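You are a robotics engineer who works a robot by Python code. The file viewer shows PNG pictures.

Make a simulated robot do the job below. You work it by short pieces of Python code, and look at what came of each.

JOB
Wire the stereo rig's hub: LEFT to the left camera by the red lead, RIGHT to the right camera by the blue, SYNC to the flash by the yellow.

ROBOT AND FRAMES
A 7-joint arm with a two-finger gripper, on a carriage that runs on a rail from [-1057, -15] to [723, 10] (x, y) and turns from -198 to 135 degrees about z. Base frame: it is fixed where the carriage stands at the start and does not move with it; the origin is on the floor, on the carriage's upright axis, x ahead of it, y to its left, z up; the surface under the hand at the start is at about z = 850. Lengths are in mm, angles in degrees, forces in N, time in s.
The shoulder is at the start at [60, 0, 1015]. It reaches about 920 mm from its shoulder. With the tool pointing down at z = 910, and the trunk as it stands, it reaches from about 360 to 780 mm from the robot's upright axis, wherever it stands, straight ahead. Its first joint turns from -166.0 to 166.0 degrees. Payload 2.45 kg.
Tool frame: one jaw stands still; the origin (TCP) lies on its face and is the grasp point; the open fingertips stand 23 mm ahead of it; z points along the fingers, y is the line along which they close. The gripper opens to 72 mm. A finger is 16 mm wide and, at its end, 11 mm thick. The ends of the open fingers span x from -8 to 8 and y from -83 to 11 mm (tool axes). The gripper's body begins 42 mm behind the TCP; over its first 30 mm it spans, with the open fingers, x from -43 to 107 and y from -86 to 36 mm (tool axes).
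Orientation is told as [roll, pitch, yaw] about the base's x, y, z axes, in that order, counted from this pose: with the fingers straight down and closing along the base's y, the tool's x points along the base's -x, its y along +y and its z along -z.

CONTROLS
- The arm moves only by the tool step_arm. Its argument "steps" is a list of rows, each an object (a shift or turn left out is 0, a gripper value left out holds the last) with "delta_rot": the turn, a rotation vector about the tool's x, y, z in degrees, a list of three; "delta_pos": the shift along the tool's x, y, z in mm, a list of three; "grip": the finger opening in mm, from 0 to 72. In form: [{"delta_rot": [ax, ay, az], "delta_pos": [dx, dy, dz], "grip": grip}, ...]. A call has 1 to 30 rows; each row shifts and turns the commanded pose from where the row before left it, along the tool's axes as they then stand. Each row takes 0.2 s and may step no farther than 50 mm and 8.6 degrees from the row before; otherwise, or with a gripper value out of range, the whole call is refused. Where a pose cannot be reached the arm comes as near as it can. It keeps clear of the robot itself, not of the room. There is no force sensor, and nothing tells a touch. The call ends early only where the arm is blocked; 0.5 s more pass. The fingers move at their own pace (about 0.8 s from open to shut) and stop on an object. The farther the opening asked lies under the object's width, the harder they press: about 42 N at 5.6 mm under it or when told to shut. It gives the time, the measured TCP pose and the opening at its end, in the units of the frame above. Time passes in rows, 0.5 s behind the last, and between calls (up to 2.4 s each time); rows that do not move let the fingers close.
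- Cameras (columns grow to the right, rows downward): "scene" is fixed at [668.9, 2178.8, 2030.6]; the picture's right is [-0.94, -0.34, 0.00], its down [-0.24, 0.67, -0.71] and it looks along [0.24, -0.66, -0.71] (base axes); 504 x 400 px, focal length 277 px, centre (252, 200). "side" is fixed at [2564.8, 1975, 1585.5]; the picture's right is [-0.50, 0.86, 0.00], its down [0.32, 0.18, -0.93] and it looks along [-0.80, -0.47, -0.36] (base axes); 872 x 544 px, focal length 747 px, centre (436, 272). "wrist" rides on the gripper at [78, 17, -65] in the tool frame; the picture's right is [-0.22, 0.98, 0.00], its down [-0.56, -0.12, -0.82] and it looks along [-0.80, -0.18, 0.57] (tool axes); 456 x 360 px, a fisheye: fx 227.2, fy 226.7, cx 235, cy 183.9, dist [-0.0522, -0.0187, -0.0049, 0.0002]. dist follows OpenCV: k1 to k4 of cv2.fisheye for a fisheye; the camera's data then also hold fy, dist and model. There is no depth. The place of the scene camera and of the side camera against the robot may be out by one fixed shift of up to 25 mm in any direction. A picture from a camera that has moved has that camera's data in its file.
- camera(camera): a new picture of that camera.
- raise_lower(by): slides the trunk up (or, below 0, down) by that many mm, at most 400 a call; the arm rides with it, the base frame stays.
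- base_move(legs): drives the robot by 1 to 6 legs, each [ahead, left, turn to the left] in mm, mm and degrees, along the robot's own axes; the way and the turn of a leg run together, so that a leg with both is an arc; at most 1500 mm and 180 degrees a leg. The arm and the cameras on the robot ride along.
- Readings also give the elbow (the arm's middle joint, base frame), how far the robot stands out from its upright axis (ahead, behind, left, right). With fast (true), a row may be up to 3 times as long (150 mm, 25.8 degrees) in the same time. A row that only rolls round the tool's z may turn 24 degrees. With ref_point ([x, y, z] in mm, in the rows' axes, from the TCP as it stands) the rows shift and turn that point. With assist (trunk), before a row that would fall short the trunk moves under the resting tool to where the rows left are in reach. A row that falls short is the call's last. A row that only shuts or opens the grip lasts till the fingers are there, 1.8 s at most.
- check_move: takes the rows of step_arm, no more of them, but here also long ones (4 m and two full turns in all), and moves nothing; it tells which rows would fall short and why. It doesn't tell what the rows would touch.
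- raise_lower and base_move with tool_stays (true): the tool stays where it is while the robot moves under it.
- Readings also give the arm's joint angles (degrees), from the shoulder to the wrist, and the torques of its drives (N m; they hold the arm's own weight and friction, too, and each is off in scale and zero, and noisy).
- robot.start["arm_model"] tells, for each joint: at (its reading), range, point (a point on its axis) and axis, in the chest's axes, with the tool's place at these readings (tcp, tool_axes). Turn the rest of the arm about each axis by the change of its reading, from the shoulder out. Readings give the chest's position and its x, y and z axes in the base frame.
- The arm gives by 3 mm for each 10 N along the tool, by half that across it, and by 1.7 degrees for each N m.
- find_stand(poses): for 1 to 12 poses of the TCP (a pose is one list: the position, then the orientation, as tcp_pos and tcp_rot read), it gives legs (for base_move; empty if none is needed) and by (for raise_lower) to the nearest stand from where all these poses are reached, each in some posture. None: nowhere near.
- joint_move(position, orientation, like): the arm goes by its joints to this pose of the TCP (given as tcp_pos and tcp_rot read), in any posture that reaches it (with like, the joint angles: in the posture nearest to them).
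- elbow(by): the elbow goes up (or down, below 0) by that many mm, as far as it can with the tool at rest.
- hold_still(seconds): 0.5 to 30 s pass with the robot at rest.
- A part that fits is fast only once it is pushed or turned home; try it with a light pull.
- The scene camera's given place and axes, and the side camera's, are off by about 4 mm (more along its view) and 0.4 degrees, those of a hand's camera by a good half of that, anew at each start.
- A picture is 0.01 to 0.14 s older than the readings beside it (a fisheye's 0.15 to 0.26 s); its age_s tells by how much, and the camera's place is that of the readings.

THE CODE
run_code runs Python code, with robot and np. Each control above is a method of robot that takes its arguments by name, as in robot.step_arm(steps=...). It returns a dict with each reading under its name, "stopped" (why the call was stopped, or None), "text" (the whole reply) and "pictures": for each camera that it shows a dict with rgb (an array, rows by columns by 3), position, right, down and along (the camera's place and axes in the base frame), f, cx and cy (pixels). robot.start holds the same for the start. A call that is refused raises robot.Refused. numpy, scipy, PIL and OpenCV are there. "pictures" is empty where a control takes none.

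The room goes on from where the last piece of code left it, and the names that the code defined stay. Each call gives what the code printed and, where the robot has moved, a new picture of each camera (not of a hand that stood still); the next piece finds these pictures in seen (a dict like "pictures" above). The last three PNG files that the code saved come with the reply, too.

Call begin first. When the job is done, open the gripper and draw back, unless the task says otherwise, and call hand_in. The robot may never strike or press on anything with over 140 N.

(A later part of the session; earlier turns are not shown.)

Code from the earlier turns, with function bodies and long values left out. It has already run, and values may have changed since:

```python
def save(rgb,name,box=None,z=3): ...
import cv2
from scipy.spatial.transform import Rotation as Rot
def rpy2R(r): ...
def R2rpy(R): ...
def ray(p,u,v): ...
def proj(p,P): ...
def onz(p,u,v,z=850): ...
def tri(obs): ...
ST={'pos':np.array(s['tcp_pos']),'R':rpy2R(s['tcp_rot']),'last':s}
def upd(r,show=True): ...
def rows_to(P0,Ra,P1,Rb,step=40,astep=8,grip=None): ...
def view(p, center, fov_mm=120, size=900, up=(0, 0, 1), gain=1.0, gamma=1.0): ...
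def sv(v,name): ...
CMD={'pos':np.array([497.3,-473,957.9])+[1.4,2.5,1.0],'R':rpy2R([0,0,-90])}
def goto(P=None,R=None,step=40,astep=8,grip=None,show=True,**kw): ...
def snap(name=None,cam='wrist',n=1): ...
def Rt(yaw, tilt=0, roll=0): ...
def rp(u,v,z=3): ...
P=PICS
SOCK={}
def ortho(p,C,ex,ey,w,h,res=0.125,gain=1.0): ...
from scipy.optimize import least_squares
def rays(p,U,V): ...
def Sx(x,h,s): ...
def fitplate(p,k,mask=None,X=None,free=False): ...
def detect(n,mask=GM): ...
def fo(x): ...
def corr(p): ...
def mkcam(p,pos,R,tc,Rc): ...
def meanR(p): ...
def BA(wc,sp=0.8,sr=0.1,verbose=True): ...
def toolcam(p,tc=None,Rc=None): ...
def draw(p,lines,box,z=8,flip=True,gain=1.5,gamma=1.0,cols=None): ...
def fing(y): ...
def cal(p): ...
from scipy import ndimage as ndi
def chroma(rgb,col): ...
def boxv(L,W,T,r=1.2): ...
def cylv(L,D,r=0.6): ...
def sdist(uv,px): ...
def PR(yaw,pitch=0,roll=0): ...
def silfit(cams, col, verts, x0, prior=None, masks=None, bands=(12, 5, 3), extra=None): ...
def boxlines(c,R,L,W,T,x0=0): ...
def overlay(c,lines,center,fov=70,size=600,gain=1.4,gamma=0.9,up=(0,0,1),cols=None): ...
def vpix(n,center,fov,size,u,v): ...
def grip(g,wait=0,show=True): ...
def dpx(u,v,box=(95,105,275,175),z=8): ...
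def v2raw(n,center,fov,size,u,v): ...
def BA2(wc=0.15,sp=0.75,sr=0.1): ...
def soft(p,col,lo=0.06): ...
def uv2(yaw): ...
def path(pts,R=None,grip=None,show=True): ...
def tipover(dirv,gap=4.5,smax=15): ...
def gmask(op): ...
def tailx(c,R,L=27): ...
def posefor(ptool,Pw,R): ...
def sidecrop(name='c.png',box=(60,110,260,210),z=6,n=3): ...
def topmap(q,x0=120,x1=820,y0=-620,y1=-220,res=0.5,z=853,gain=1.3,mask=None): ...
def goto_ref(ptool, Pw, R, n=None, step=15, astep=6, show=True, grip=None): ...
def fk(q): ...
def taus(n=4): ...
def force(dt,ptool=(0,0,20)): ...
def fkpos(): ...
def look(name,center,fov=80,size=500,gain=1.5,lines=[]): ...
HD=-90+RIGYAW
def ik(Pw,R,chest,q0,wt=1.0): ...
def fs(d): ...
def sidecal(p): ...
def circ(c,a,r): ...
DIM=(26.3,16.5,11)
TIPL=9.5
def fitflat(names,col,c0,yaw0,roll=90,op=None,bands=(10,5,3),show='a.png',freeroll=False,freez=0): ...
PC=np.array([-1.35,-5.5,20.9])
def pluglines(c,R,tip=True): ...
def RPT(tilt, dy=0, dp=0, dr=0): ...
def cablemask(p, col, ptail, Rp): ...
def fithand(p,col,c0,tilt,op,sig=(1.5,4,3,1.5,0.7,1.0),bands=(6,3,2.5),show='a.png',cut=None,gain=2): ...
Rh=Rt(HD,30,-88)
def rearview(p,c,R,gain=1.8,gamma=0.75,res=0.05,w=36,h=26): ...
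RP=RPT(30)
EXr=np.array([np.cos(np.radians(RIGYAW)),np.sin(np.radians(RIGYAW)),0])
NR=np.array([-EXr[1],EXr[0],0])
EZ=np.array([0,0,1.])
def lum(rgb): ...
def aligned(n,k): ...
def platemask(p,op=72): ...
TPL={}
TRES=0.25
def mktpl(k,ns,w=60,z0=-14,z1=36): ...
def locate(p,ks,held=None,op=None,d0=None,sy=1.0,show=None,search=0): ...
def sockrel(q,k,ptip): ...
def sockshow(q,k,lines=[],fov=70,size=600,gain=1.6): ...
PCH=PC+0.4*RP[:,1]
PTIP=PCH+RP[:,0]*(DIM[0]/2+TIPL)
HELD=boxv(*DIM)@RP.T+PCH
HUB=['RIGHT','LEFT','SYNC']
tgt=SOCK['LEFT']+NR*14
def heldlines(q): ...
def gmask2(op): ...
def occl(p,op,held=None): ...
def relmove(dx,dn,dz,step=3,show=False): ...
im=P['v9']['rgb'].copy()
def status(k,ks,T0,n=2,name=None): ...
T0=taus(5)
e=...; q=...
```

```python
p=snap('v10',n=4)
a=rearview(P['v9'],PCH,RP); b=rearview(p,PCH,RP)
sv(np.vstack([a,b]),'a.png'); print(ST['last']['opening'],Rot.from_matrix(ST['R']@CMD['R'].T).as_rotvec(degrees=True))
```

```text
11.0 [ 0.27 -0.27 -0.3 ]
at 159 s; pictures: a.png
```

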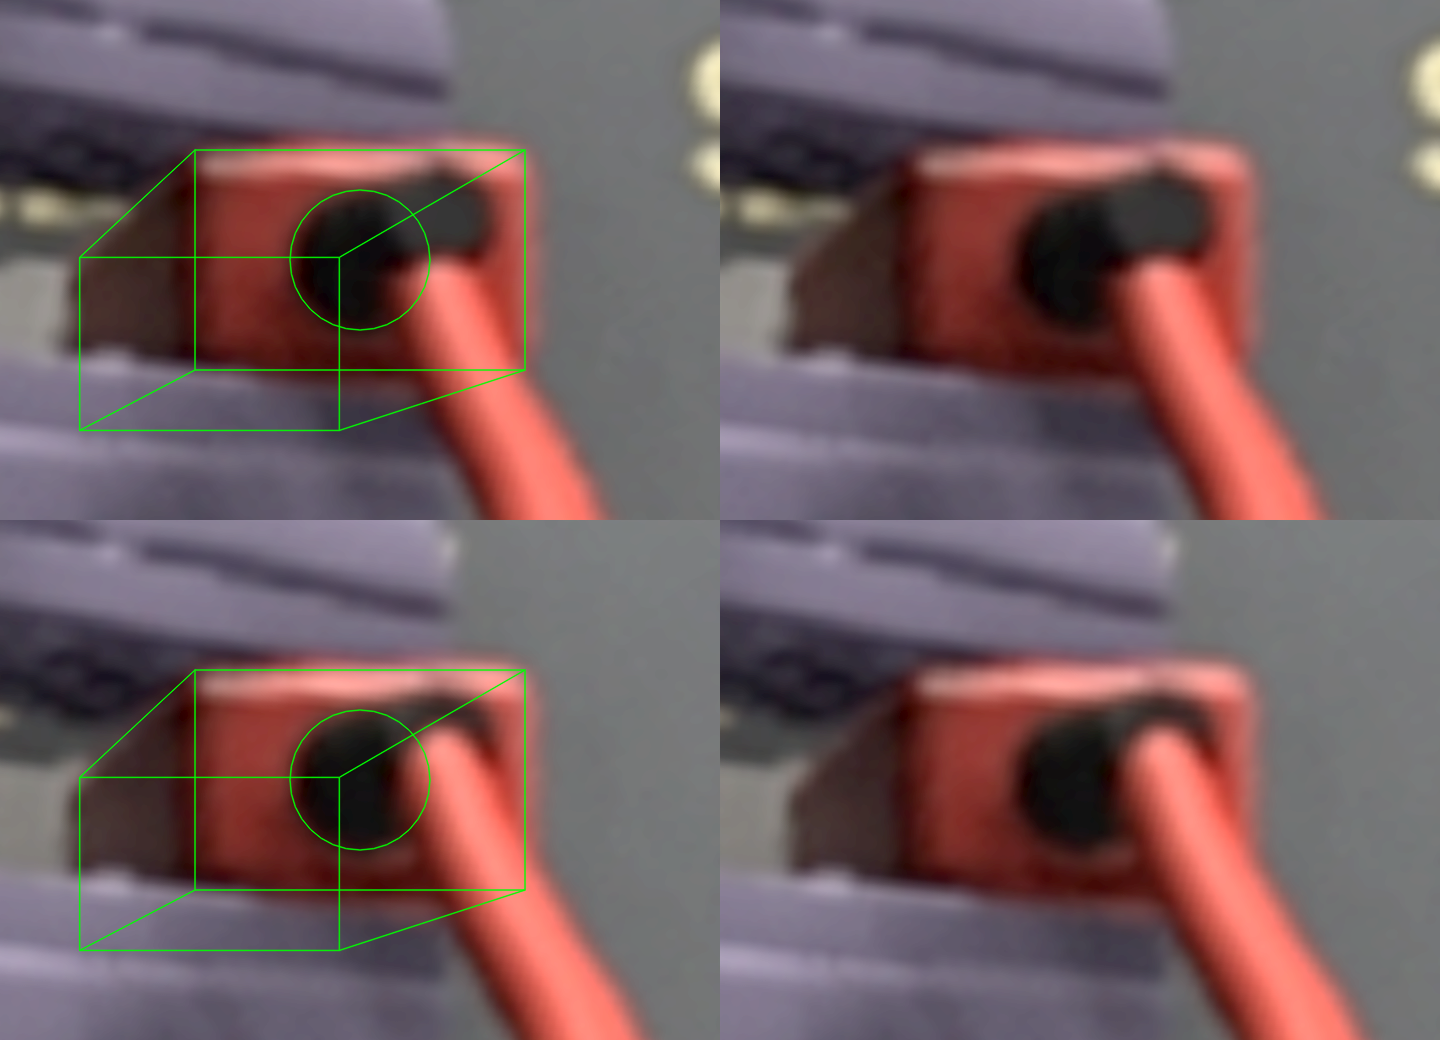

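```python
for i in range(7):
    relmove(0,-1.5,0); e,F,q=status('LEFT',HUB,T0)
    if F[1]>22: break
p=snap('v11',n=3)
sv(np.hstack([sockshow(q,'LEFT',heldlines(q)),sockshow(q,'LEFT',fov=120)]),'a.png'); sv(rearview(p,PCH,RP),'b.png')
```

```text
cmd [-0.97 -9.19  0.67] vis [-0.51 -3.94  0.22] F [ 1.79 12.84 -0.26] rms 0.16
cmd [ -0.97 -10.69   0.67] vis [-0.53 -5.6   0.2 ] F [ 1.47 10.46 -0.74] rms 0.16
cmd [ -0.97 -12.19   0.67] vis [-0.58 -6.49  0.17] F [ 0.24 10.08 -0.77] rms 0.16
cmd [ -0.97 -13.69   0.67] vis [-0.53 -7.99  0.15] F [ 1.44 11.39 -0.82] rms 0.16
cmd [ -0.97 -15.19   0.67] vis [-0.52 -7.92  0.13] F [ 1.8  15.82 -1.21] rms 0.16
cmd [ -0.97 -16.69   0.67] vis [-0.57 -7.99  0.14] F [ 2.94 21.79 -0.93] rms 0.16
cmd [ -0.97 -18.19   0.67] vis [-0.57 -8.01  0.17] F [ 1.82 23.95 -0.78] rms 0.16
at 166 s; pictures: scene, wrist, side, a.png, b.png
```

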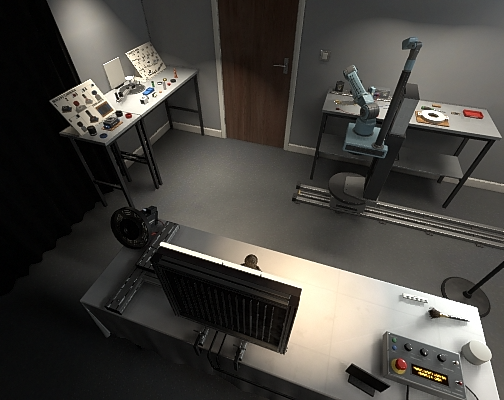

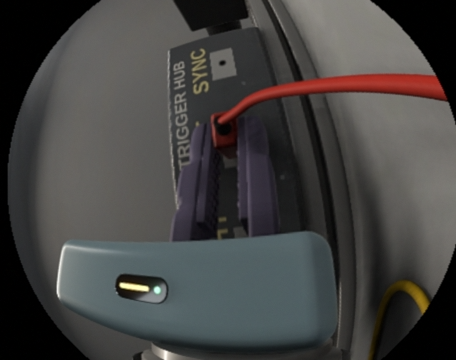

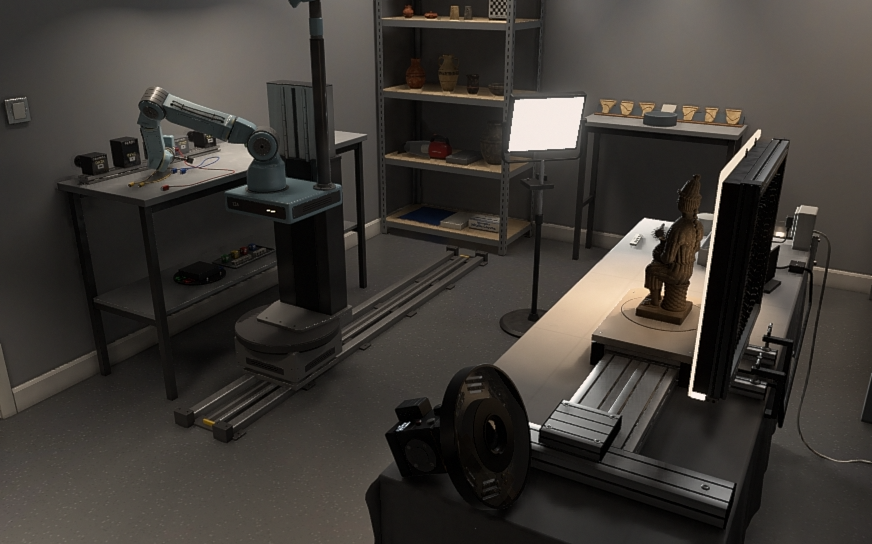

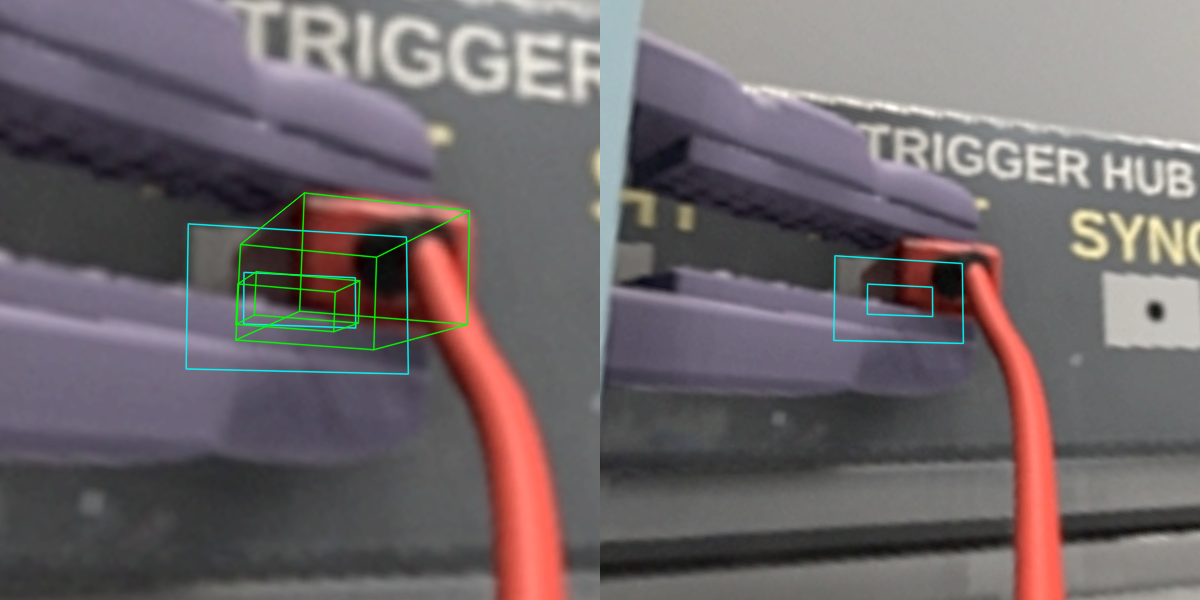

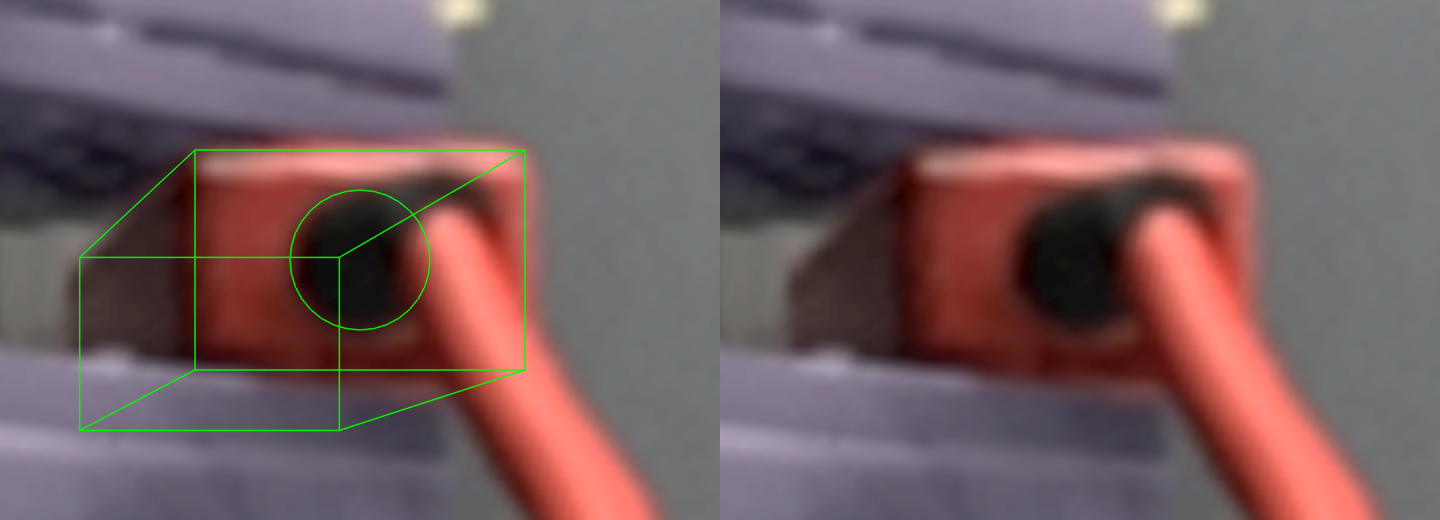

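```python
relmove(0,8.5,0,step=2); e,F,q=status('LEFT',HUB,T0)
relmove(0,1.2,0); e,F,q=status('LEFT',HUB,T0)
relmove(0,1.0,0); e,F,q=status('LEFT',HUB,T0)
relmove(0,-6,0,step=2); e,F,q=status('LEFT',HUB,T0)
relmove(0,3.5,0,step=2); e,F,q=status('LEFT',HUB,T0)
```

```text
cmd [-0.97 -9.69  0.67] vis [-0.5  -7.94  0.14] F [ 2.73  2.71 -0.29] rms 0.16
cmd [-0.97 -8.49  0.67] vis [-0.49 -7.92  0.17] F [ 3.   -0.45 -0.26] rms 0.16
cmd [-0.97 -7.49  0.67] vis [-0.51 -7.91  0.12] F [ 1.86 -4.01  0.  ] rms 0.16
cmd [ -0.97 -13.49   0.67] vis [-0.56 -7.88  0.1 ] F [ 2.98 12.68 -0.61] rms 0.16
cmd [-0.97 -9.99  0.67] vis [-0.54 -7.96  0.1 ] F [ 2.1   4.25 -0.31] rms 0.16
at 173 s; pictures: scene, wrist, side
```

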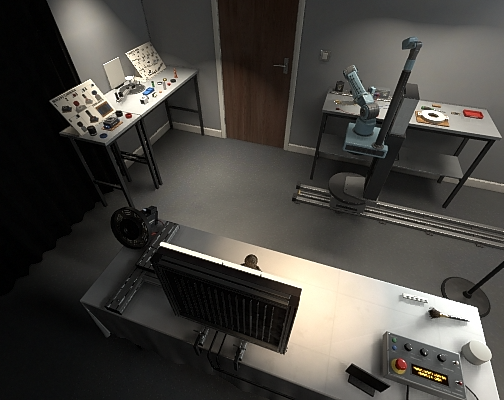

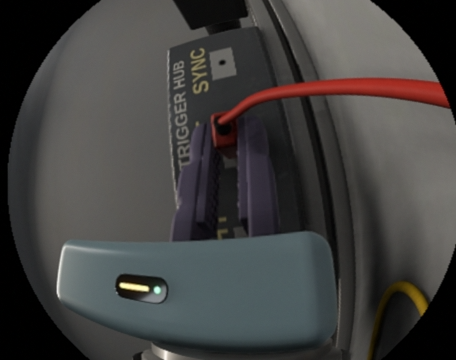

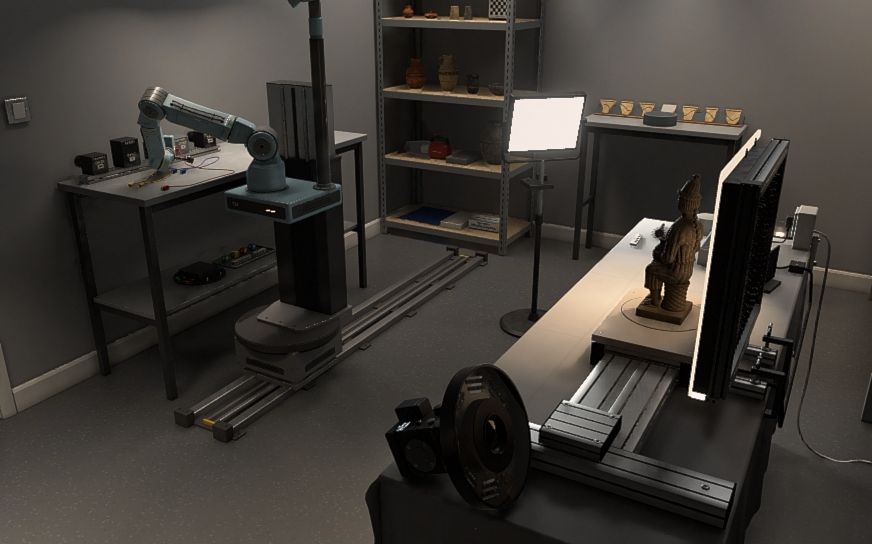

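```python
def release_level():
    grip(22,1,show=False); relmove(0,0,-2); relmove(16,4,0,step=4); relmove(16,9,0,step=6)
release_level(); p=snap('v12',n=3); q=locate(p,HUB,None,sy=3)
seat=pluglines(SOCK['LEFT']+NR*DIM[0]/2,PR(HD),False)
sv(np.hstack([sockshow(q,'LEFT',seat,fov=80),sockshow(q,'LEFT',fov=80)]),'a.png')
relmove(10,15,60,step=12,show=True); sidecrop('c.png',(90,90,270,210),7);
```

```text
t 178.5 pos [436.9, -539.9, 965.9] rot [-88.1, -0.9, -59.5] open 21.9 stop None 
  q [45.4, 55.3, -39.0, 112.5, -107.8, 64.7, 57.2] tau [-0.03, -20.58, -4.84, -4.3, -0.44, 0.78, 0.07]
  err [-2.61  0.6   0.02] [ 0.17 -0.09 -0.2 ]
at 178 s; pictures: scene, wrist, side, a.png, c.png
```

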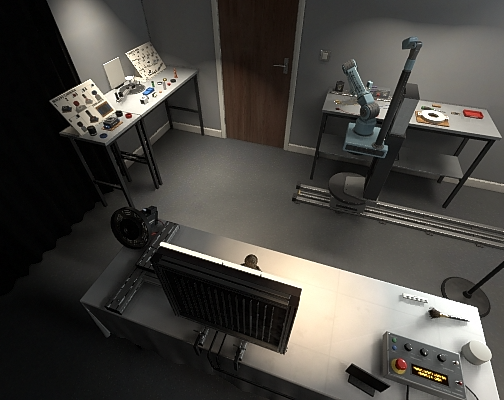

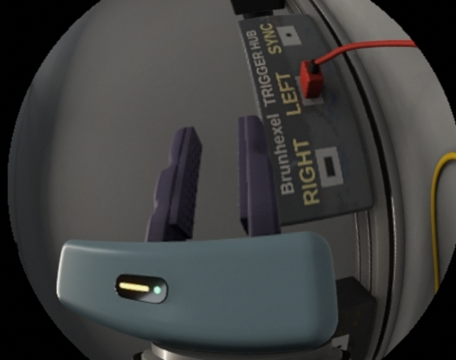

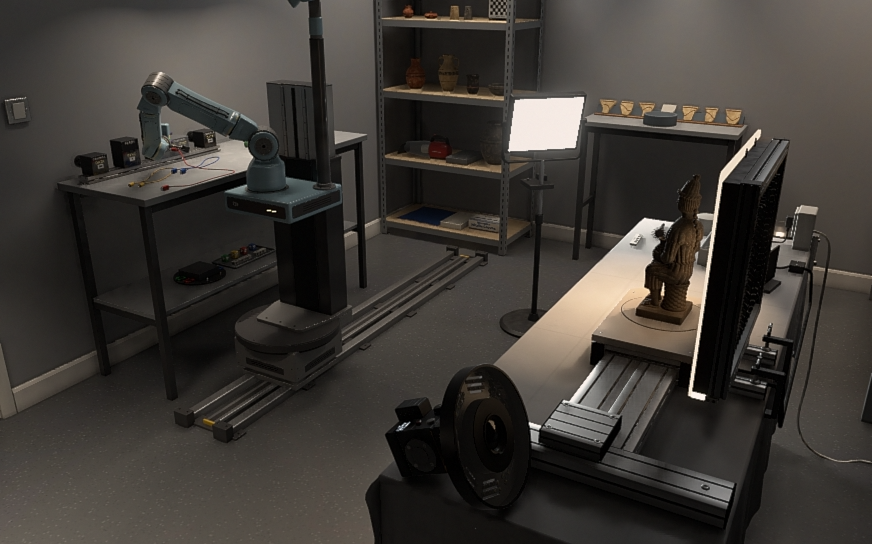

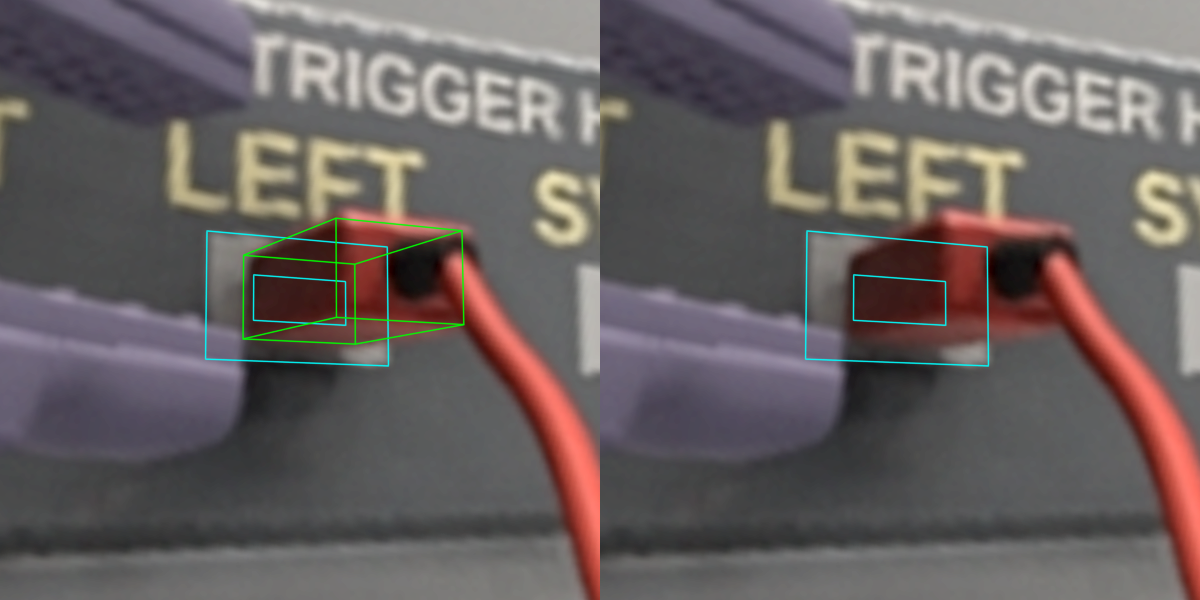

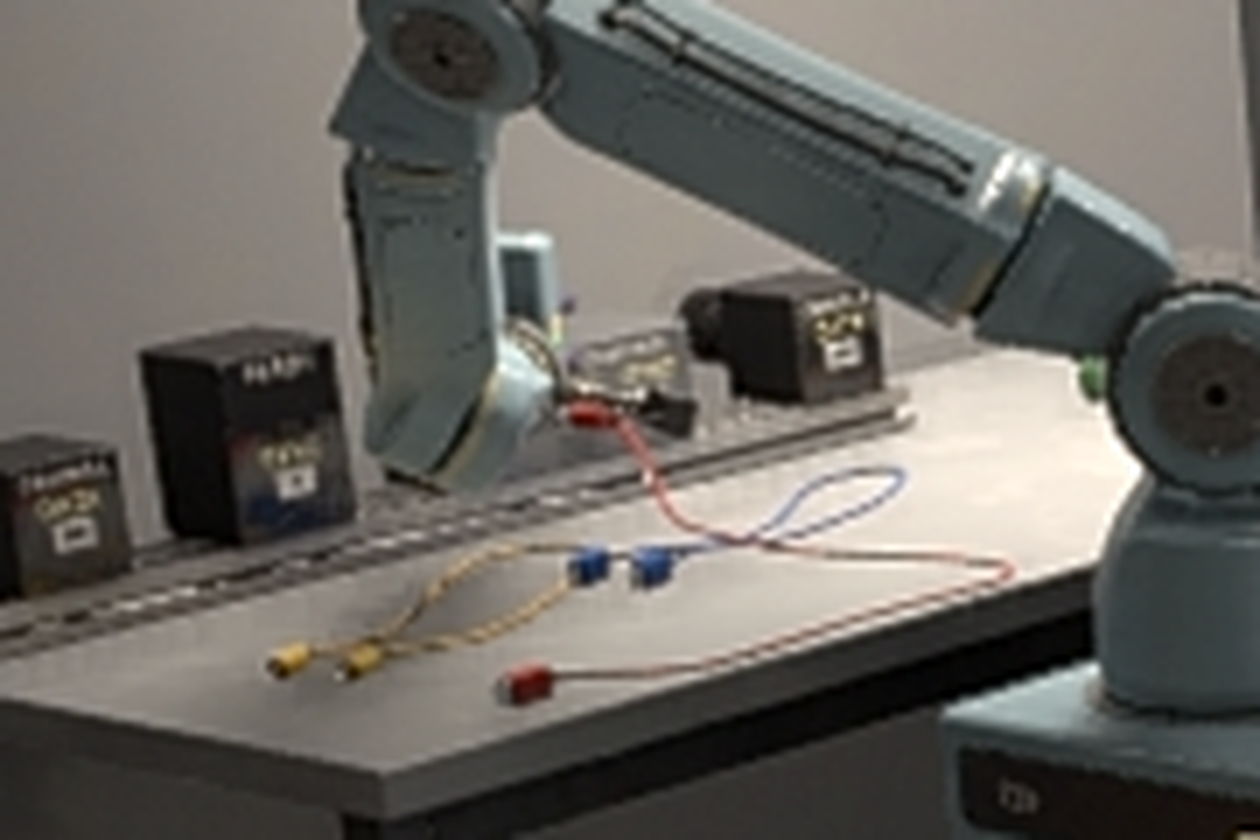

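```python
goto_ref([0,0,0],[450,-440,1020],Rt(-75,0),step=20,astep=7,grip=40)
def resync():
    r=upd(robot.hold_still(seconds=0.6),False); p=snap(); q=cal(p); CMD['pos']=q['tp'].copy(); CMD['R']=q['tR'].copy(); print('resync',CMD['pos'],R2rpy(CMD['R']),r['robot x, y, heading'])
r=upd(robot.base_move(legs=[[280,3.9,0]])); resync()
goto([700,-330,960],Rt(-20,0),show=False)
goto([712,-262,905],Rt(4,0))
snap('x0',n=2)
c,yaw,ro=fitflat(['x0'],'red',[705,-276],4,90,bands=(14,8,4,3))
```

```text
t 181.6 pos [448.6, -441.6, 1019.9] rot [0.1, 0.2, -74.8] open 39.9 stop None 
  q [94.2, 20.1, 3.4, 110.6, -17.1, 57.8, -30.6] tau [-0.62, -15.69, 1.33, -7.95, -0.35, -0.08, 0.12]
  err [-1.4 -1.6 -0.1] [ 0.22 -0.04  0.2 ]
t 183.9 pos [729.2, -437.0, 1020.2] rot [0.0, 0.2, -74.9] open 39.9 stop None 
  q [94.1, 20.2, 3.4, 110.6, -17.2, 57.8, -30.5] tau [-0.17, -16.04, 1.69, -7.21, -0.2, -0.18, 0.13]
resync [ 729.31 -435.4  1019.49] [ -0.02   0.19 -74.93] [682.9, 13.3, -0.6]
t 187.4 pos [710.4, -270.2, 910.8] rot [0.0, -0.1, 1.2] open 39.9 stop None 
  q [108.6, 17.4, 14.2, 146.8, -19.3, 19.4, -87.8] tau [-0.32, -11.29, 1.93, -4.05, -0.18, -0.19, 0.16]
  err [-1.6 -8.2  5.8] [ 0.  -0.1 -2.8]
fit [ 705.43 -276.99    4.52   90.      0.  ] rms 0.134 sd [ 0.19  0.06  0.44 20.    1.  ]
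at 187 s; pictures: scene, wrist, side, a.png
```

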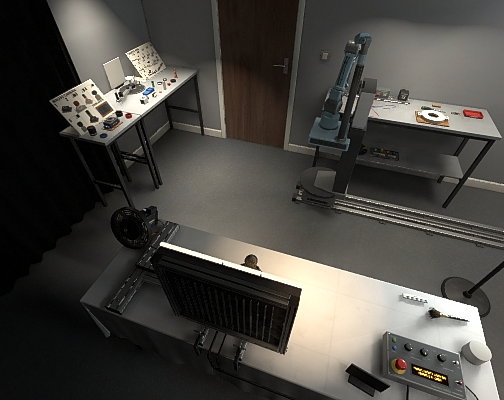

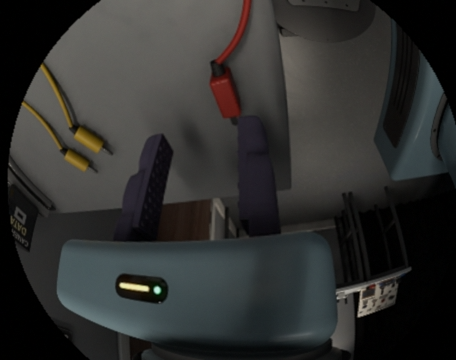

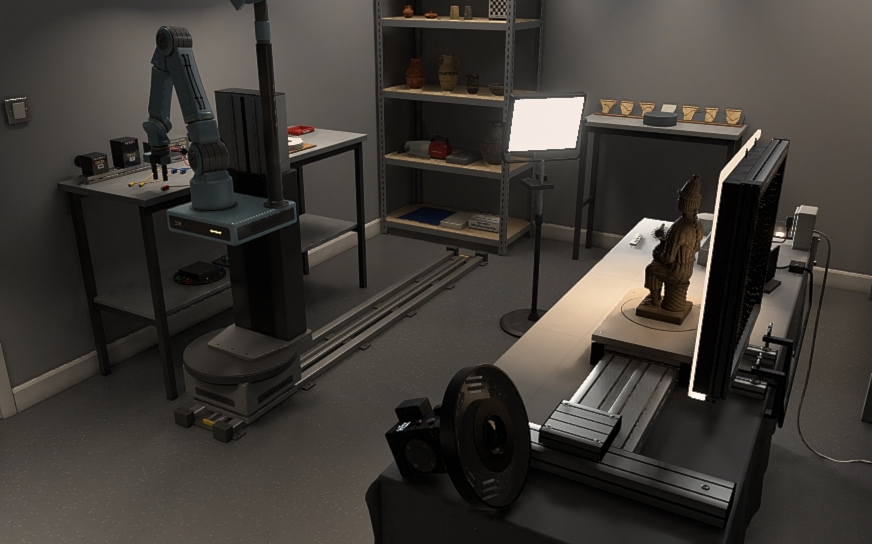

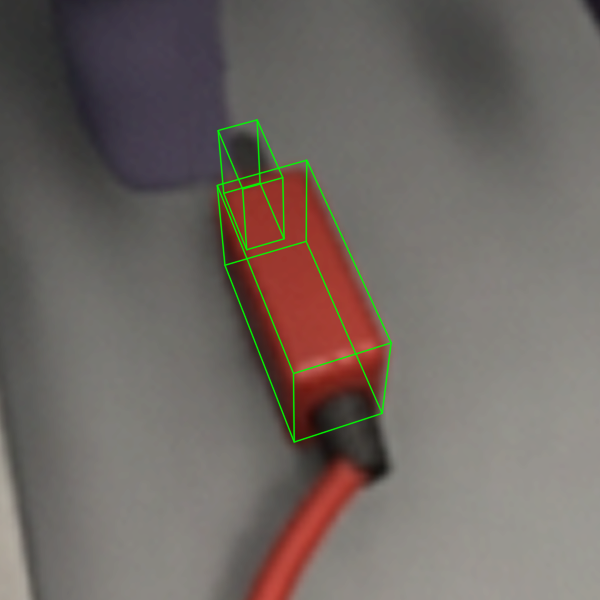

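```python
print(ST['last']['text'][:600])
resync()
Rg=Rt(yaw,30)
pg=posefor(PC+[0,-4,0],c+[0,0,30],Rg)
print(robot.check_move(steps=rows_to(CMD['pos'],CMD['R'],pg,Rg)+rows_to(pg,Rg,pg-[0,0,30],Rg))['text'])
```

```text
time_s: 187.4
tcp_pos: [710.4, -270.2, 910.8]
tcp_rot: [0.0, -0.1, 1.2]
opening: 39.9
joint angles: [108.6, 17.4, 14.2, 146.8, -19.3, 19.4, -87.8]
joint torques: [-0.32, -11.29, 1.93, -4.05, -0.18, -0.19, 0.16]
elbow: [698.7, -141.6, 1393.8]
out of reach, approached as far as the arm can: row 3 (row 3: joint 4 at its end (1 is at the shoulder); short by 12.0 mm and 3.0 degrees)
joints allow a turn about the tool's z of: [360.0, -120.0]
trunk travel left (down, up): [-499.0, 91.0]
robot x, y, heading: [682.9, 13.3, -0.6]
stands out: [253.0, 1952.0, 219.0, 359.0]
chest position: [682.2, 10.5, 10
resync [ 710.66 -270.23  910.7 ] [-0.02 -0.11  1.16] [682.9, 13.3, -0.6]
every row is in reach
at 188 s; pictures: scene, wrist, side
```

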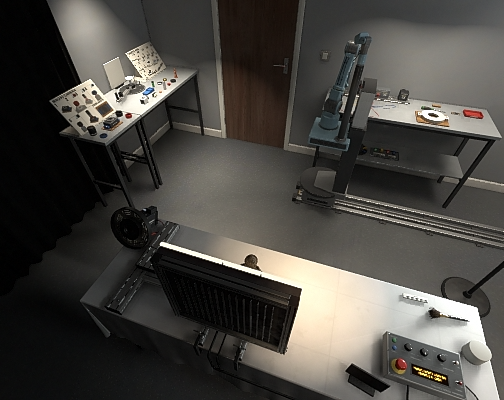

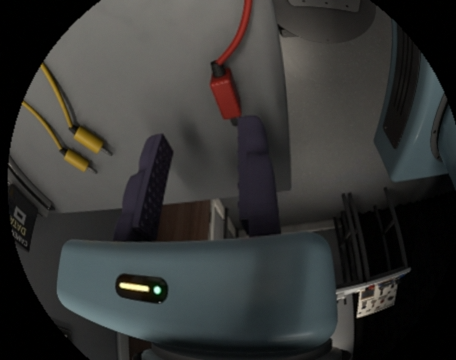

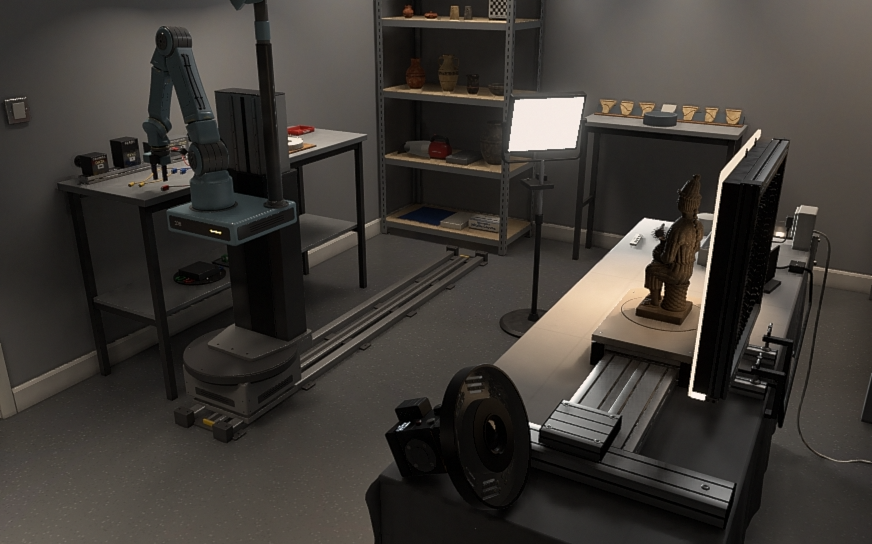

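```python
def upd(r,show=True):
    r=dict(r)
    if not r.get('stopped') and ('out of reach' in r['text'] or 'short by' in r['text']): r['stopped']='short'
    ST['last']=r; ST['pos']=np.array(r['tcp_pos']); ST['R']=rpy2R(r['tcp_rot'])
    if show: print('t',r['time_s'],'pos',r['tcp_pos'],'rot',r['tcp_rot'],'open',r['opening'],'stop',r['stopped'],' q',r['joint angles'])
    return r
grip(30,show=False)
goto(pg,Rg,step=10,astep=5)
goto(pg-[0,0,25],step=6)
snap('x1',n=3); q=cal('x1'); c0=q['tR'].T@(c-q['tp']); print(c0)
ct,Rp,x=fithand(P['x1'],'red',c0,30,30,sig=(0.3,4,3,1.5,0.3,1.0))
```

```text
t 191.3 pos [692.6, -270.3, 907.3] rot [0.0, -30.0, 4.5] open 29.7 stop None  q [146.0, 29.0, 36.3, 141.3, 11.6, 34.8, -144.1]
  err [-0.5  -1.86  1.33] [-0.    0.   -0.02]
t 192.8 pos [690.9, -269.7, 883.3] rot [0.0, -30.0, 4.5] open 29.7 stop None  q [144.5, 33.3, 34.7, 141.8, 12.1, 29.3, -143.2]
  err [-2.2  -1.26  2.33] [-0.    0.   -0.02]
[ 1.01 -9.04 27.87]
hand fit d [-0.03  0.61  0.87 -0.23 -0.1  -0.29] rms 0.161 c [ 0.6  -8.43 27.1 ]
at 193 s; pictures: scene, wrist, side, a.png
```

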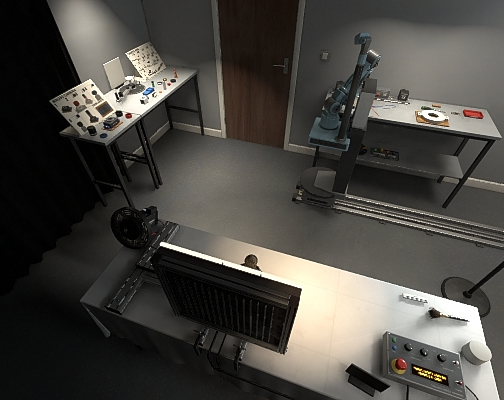

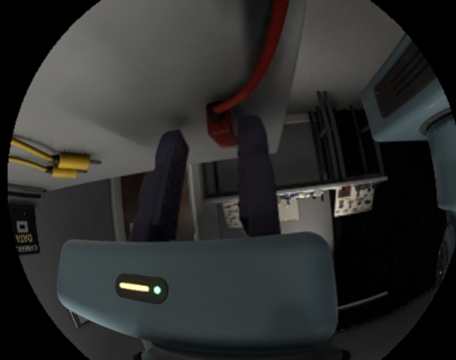

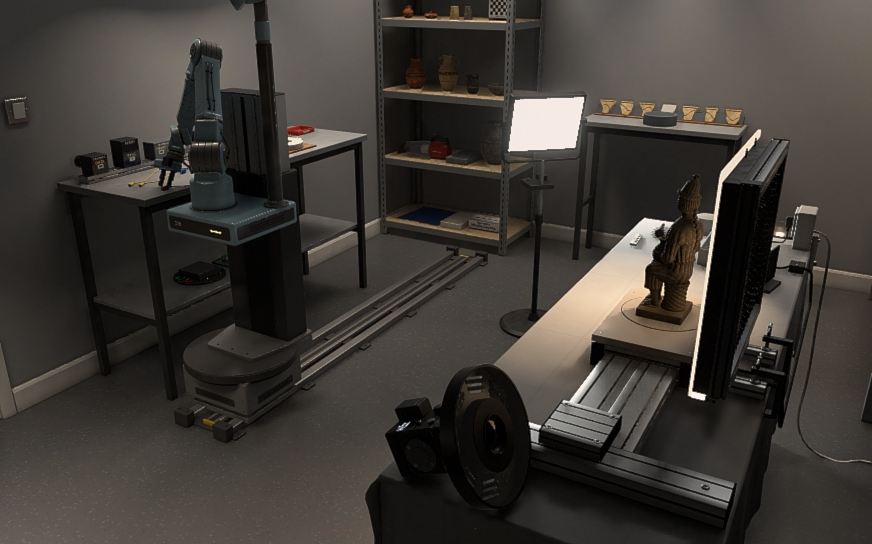

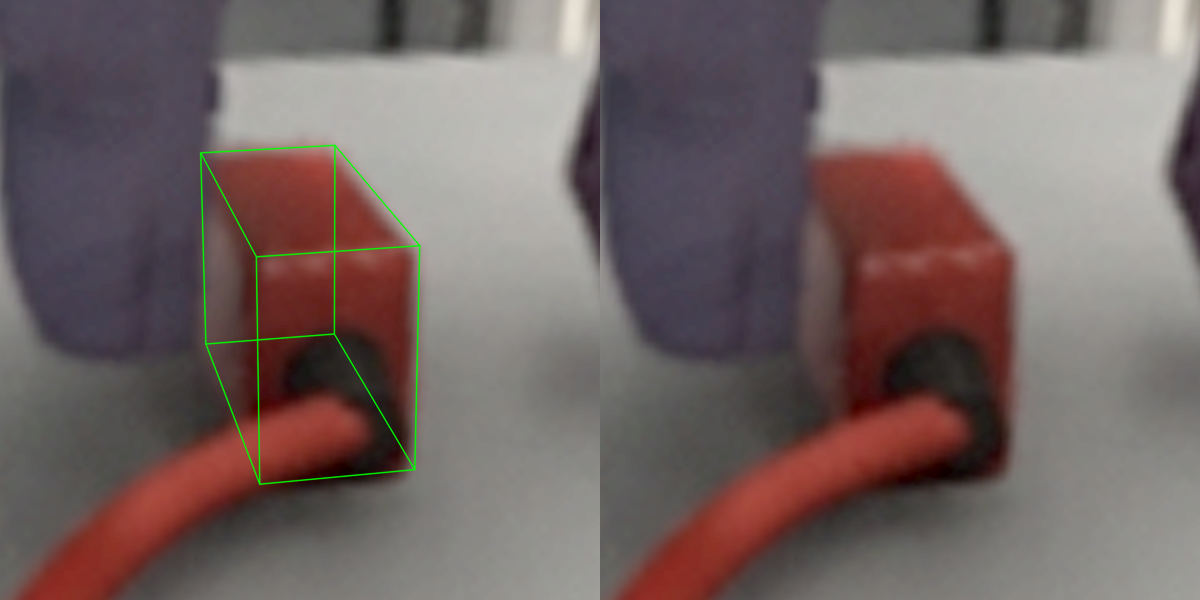

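```python
d=CMD['R']@(ct+[0,0.3,0]-(PC+[0,-1.0,0])); print(d)
goto(CMD['pos']+d,step=3)
snap('x2',n=3)
grip(0,3); snap('x3',n=3)
goto(CMD['pos']+[0,0,10],step=5,show=False)
goto_ref(PC,[700,-330,905],Rt(-20,22),step=10)
snap('x4',n=4)
sv(np.vstack([rearview(P['x2'],PC,RP,gain=2.5),rearview(P['x4'],PC,RP,gain=2.5)]),'a.png')
```

```text
[ 1.53 -1.51 -6.35]
t 193.8 pos [693.1, -271.3, 876.2] rot [0.0, -30.0, 4.5] open 29.7 stop None  q [142.3, 34.0, 32.4, 141.9, 15.1, 28.2, -145.8]
  err [-1.53 -1.35  1.57] [-0.    0.   -0.02]
t 195.1 pos [693.1, -271.5, 876.2] rot [0.0, -30.0, 4.9] open 10.7 stop None  q [142.2, 34.0, 32.3, 141.8, 14.7, 28.5, -146.0]
t 197.8 pos [692.5, -323.3, 926.3] rot [-0.2, -21.8, -19.7] open 10.7 stop None  q [132.5, 22.4, 27.0, 138.5, 24.1, 27.1, -123.6]
  err [-0.85 -1.57  2.43] [-0.11  0.25  0.23]
at 198 s; pictures: scene, wrist, side, a.png
```

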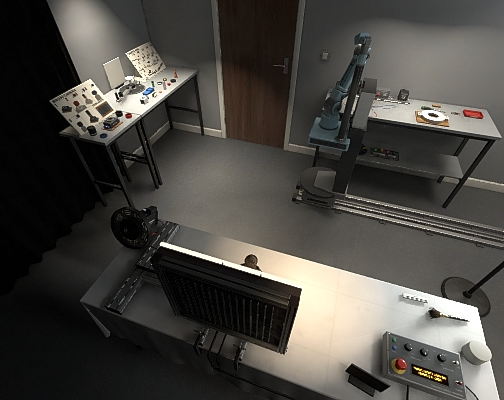

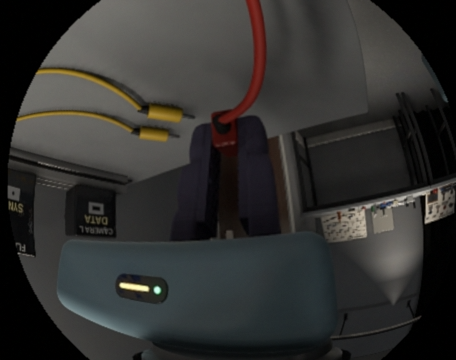

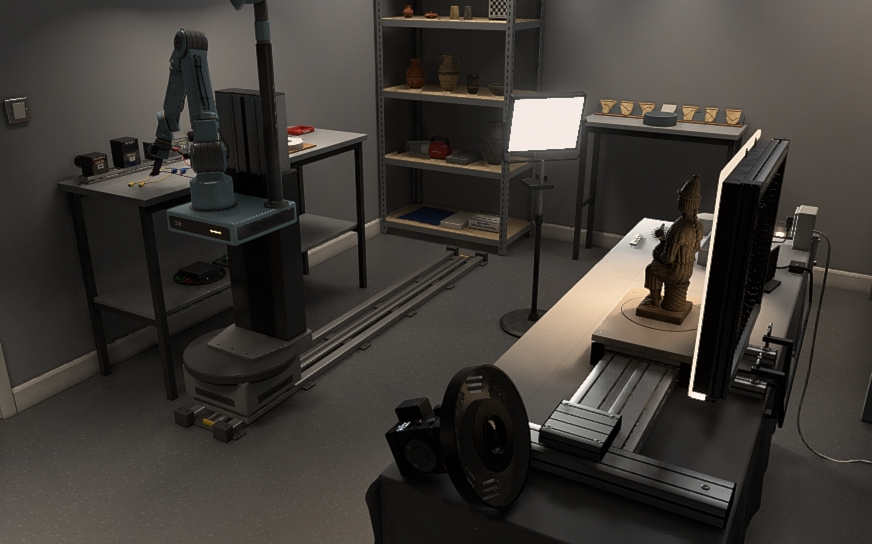

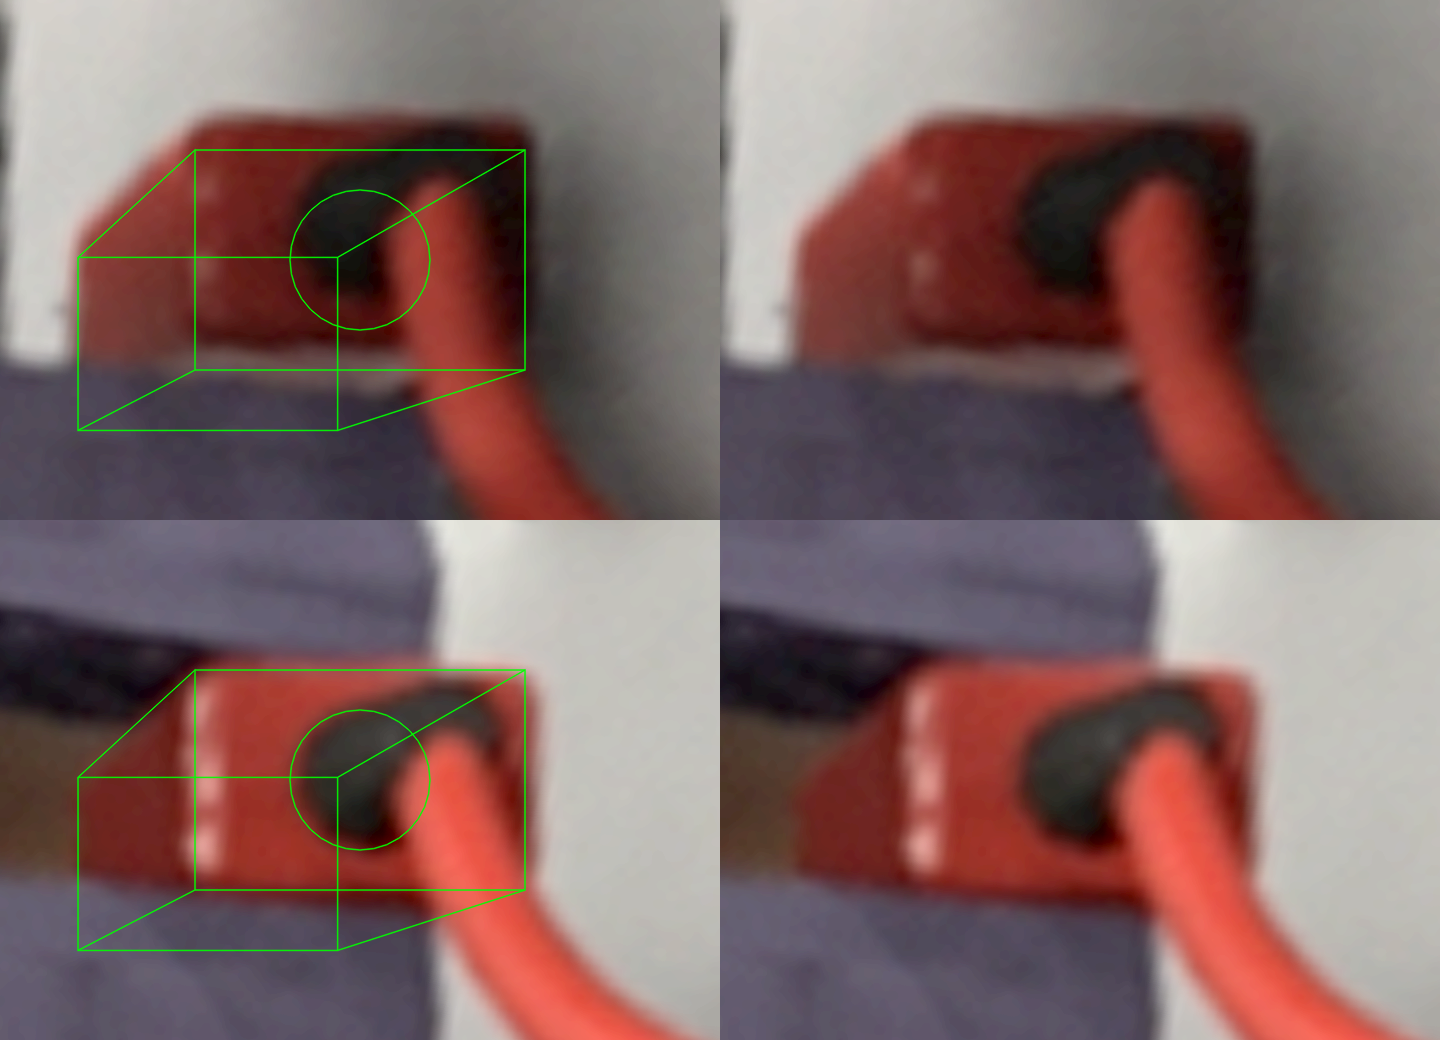

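```python
PCH=PC-0.1*RP[:,1]; PTIP=PCH+RP[:,0]*(DIM[0]/2+TIPL); HELD=boxv(*DIM)@RP.T+PCH
goto_ref(PC,[720,-420,950],Rt(-60,5),step=12)
goto_ref(PC,[745,-490,965],Rt(HD,10,-35),step=12)
goto_ref(PTIP,SOCK['camL']+NR*30+EXr*10+[0,0,45],Rh,step=12)
p=snap('x5',n=4); q=locate(p,['camL'],HELD,sy=2,search=4.5); print(q['d'],q['rms'],q['n'],sockrel(q,'camL',PTIP))
sv(np.hstack([sockshow(q,'camL',heldlines(q),fov=120),sockshow(q,'camL',fov=250)]),'a.png'); sv(rearview(p,PCH,RP),'b.png'); sidecrop('c.png',(50,90,230,210),7);
```

```text
t 200.0 pos [723.4, -414.6, 971.6] rot [-0.3, -4.5, -59.6] open 10.7 stop None  q [87.4, 21.0, -7.1, 120.5, -2.0, 40.6, -51.9]
  err [ 0.22 -0.09  0.9 ] [0.28 0.51 0.38]
t 202.2 pos [760.7, -486.3, 979.5] rot [-35.9, -7.9, -83.4] open 10.7 stop None  q [44.3, 37.4, -43.2, 108.9, -30.4, 44.4, 8.8]
  err [-0.41 -1.46  0.99] [0.22 0.51 0.03]
t 205.3 pos [767.3, -525.5, 952.7] rot [-88.3, -0.9, -59.2] open 10.7 stop None  q [22.3, 81.8, -72.8, 110.8, -52.3, 27.9, 40.4]
  err [-1.88 -1.05  0.86] [0.07 0.08 0.09]
[1.69 1.03 0.19] 0.17254927350825947 [3309] [10.58 29.42 45.5 ]
at 205 s; pictures: scene, wrist, side, a.png, b.png, c.png
```

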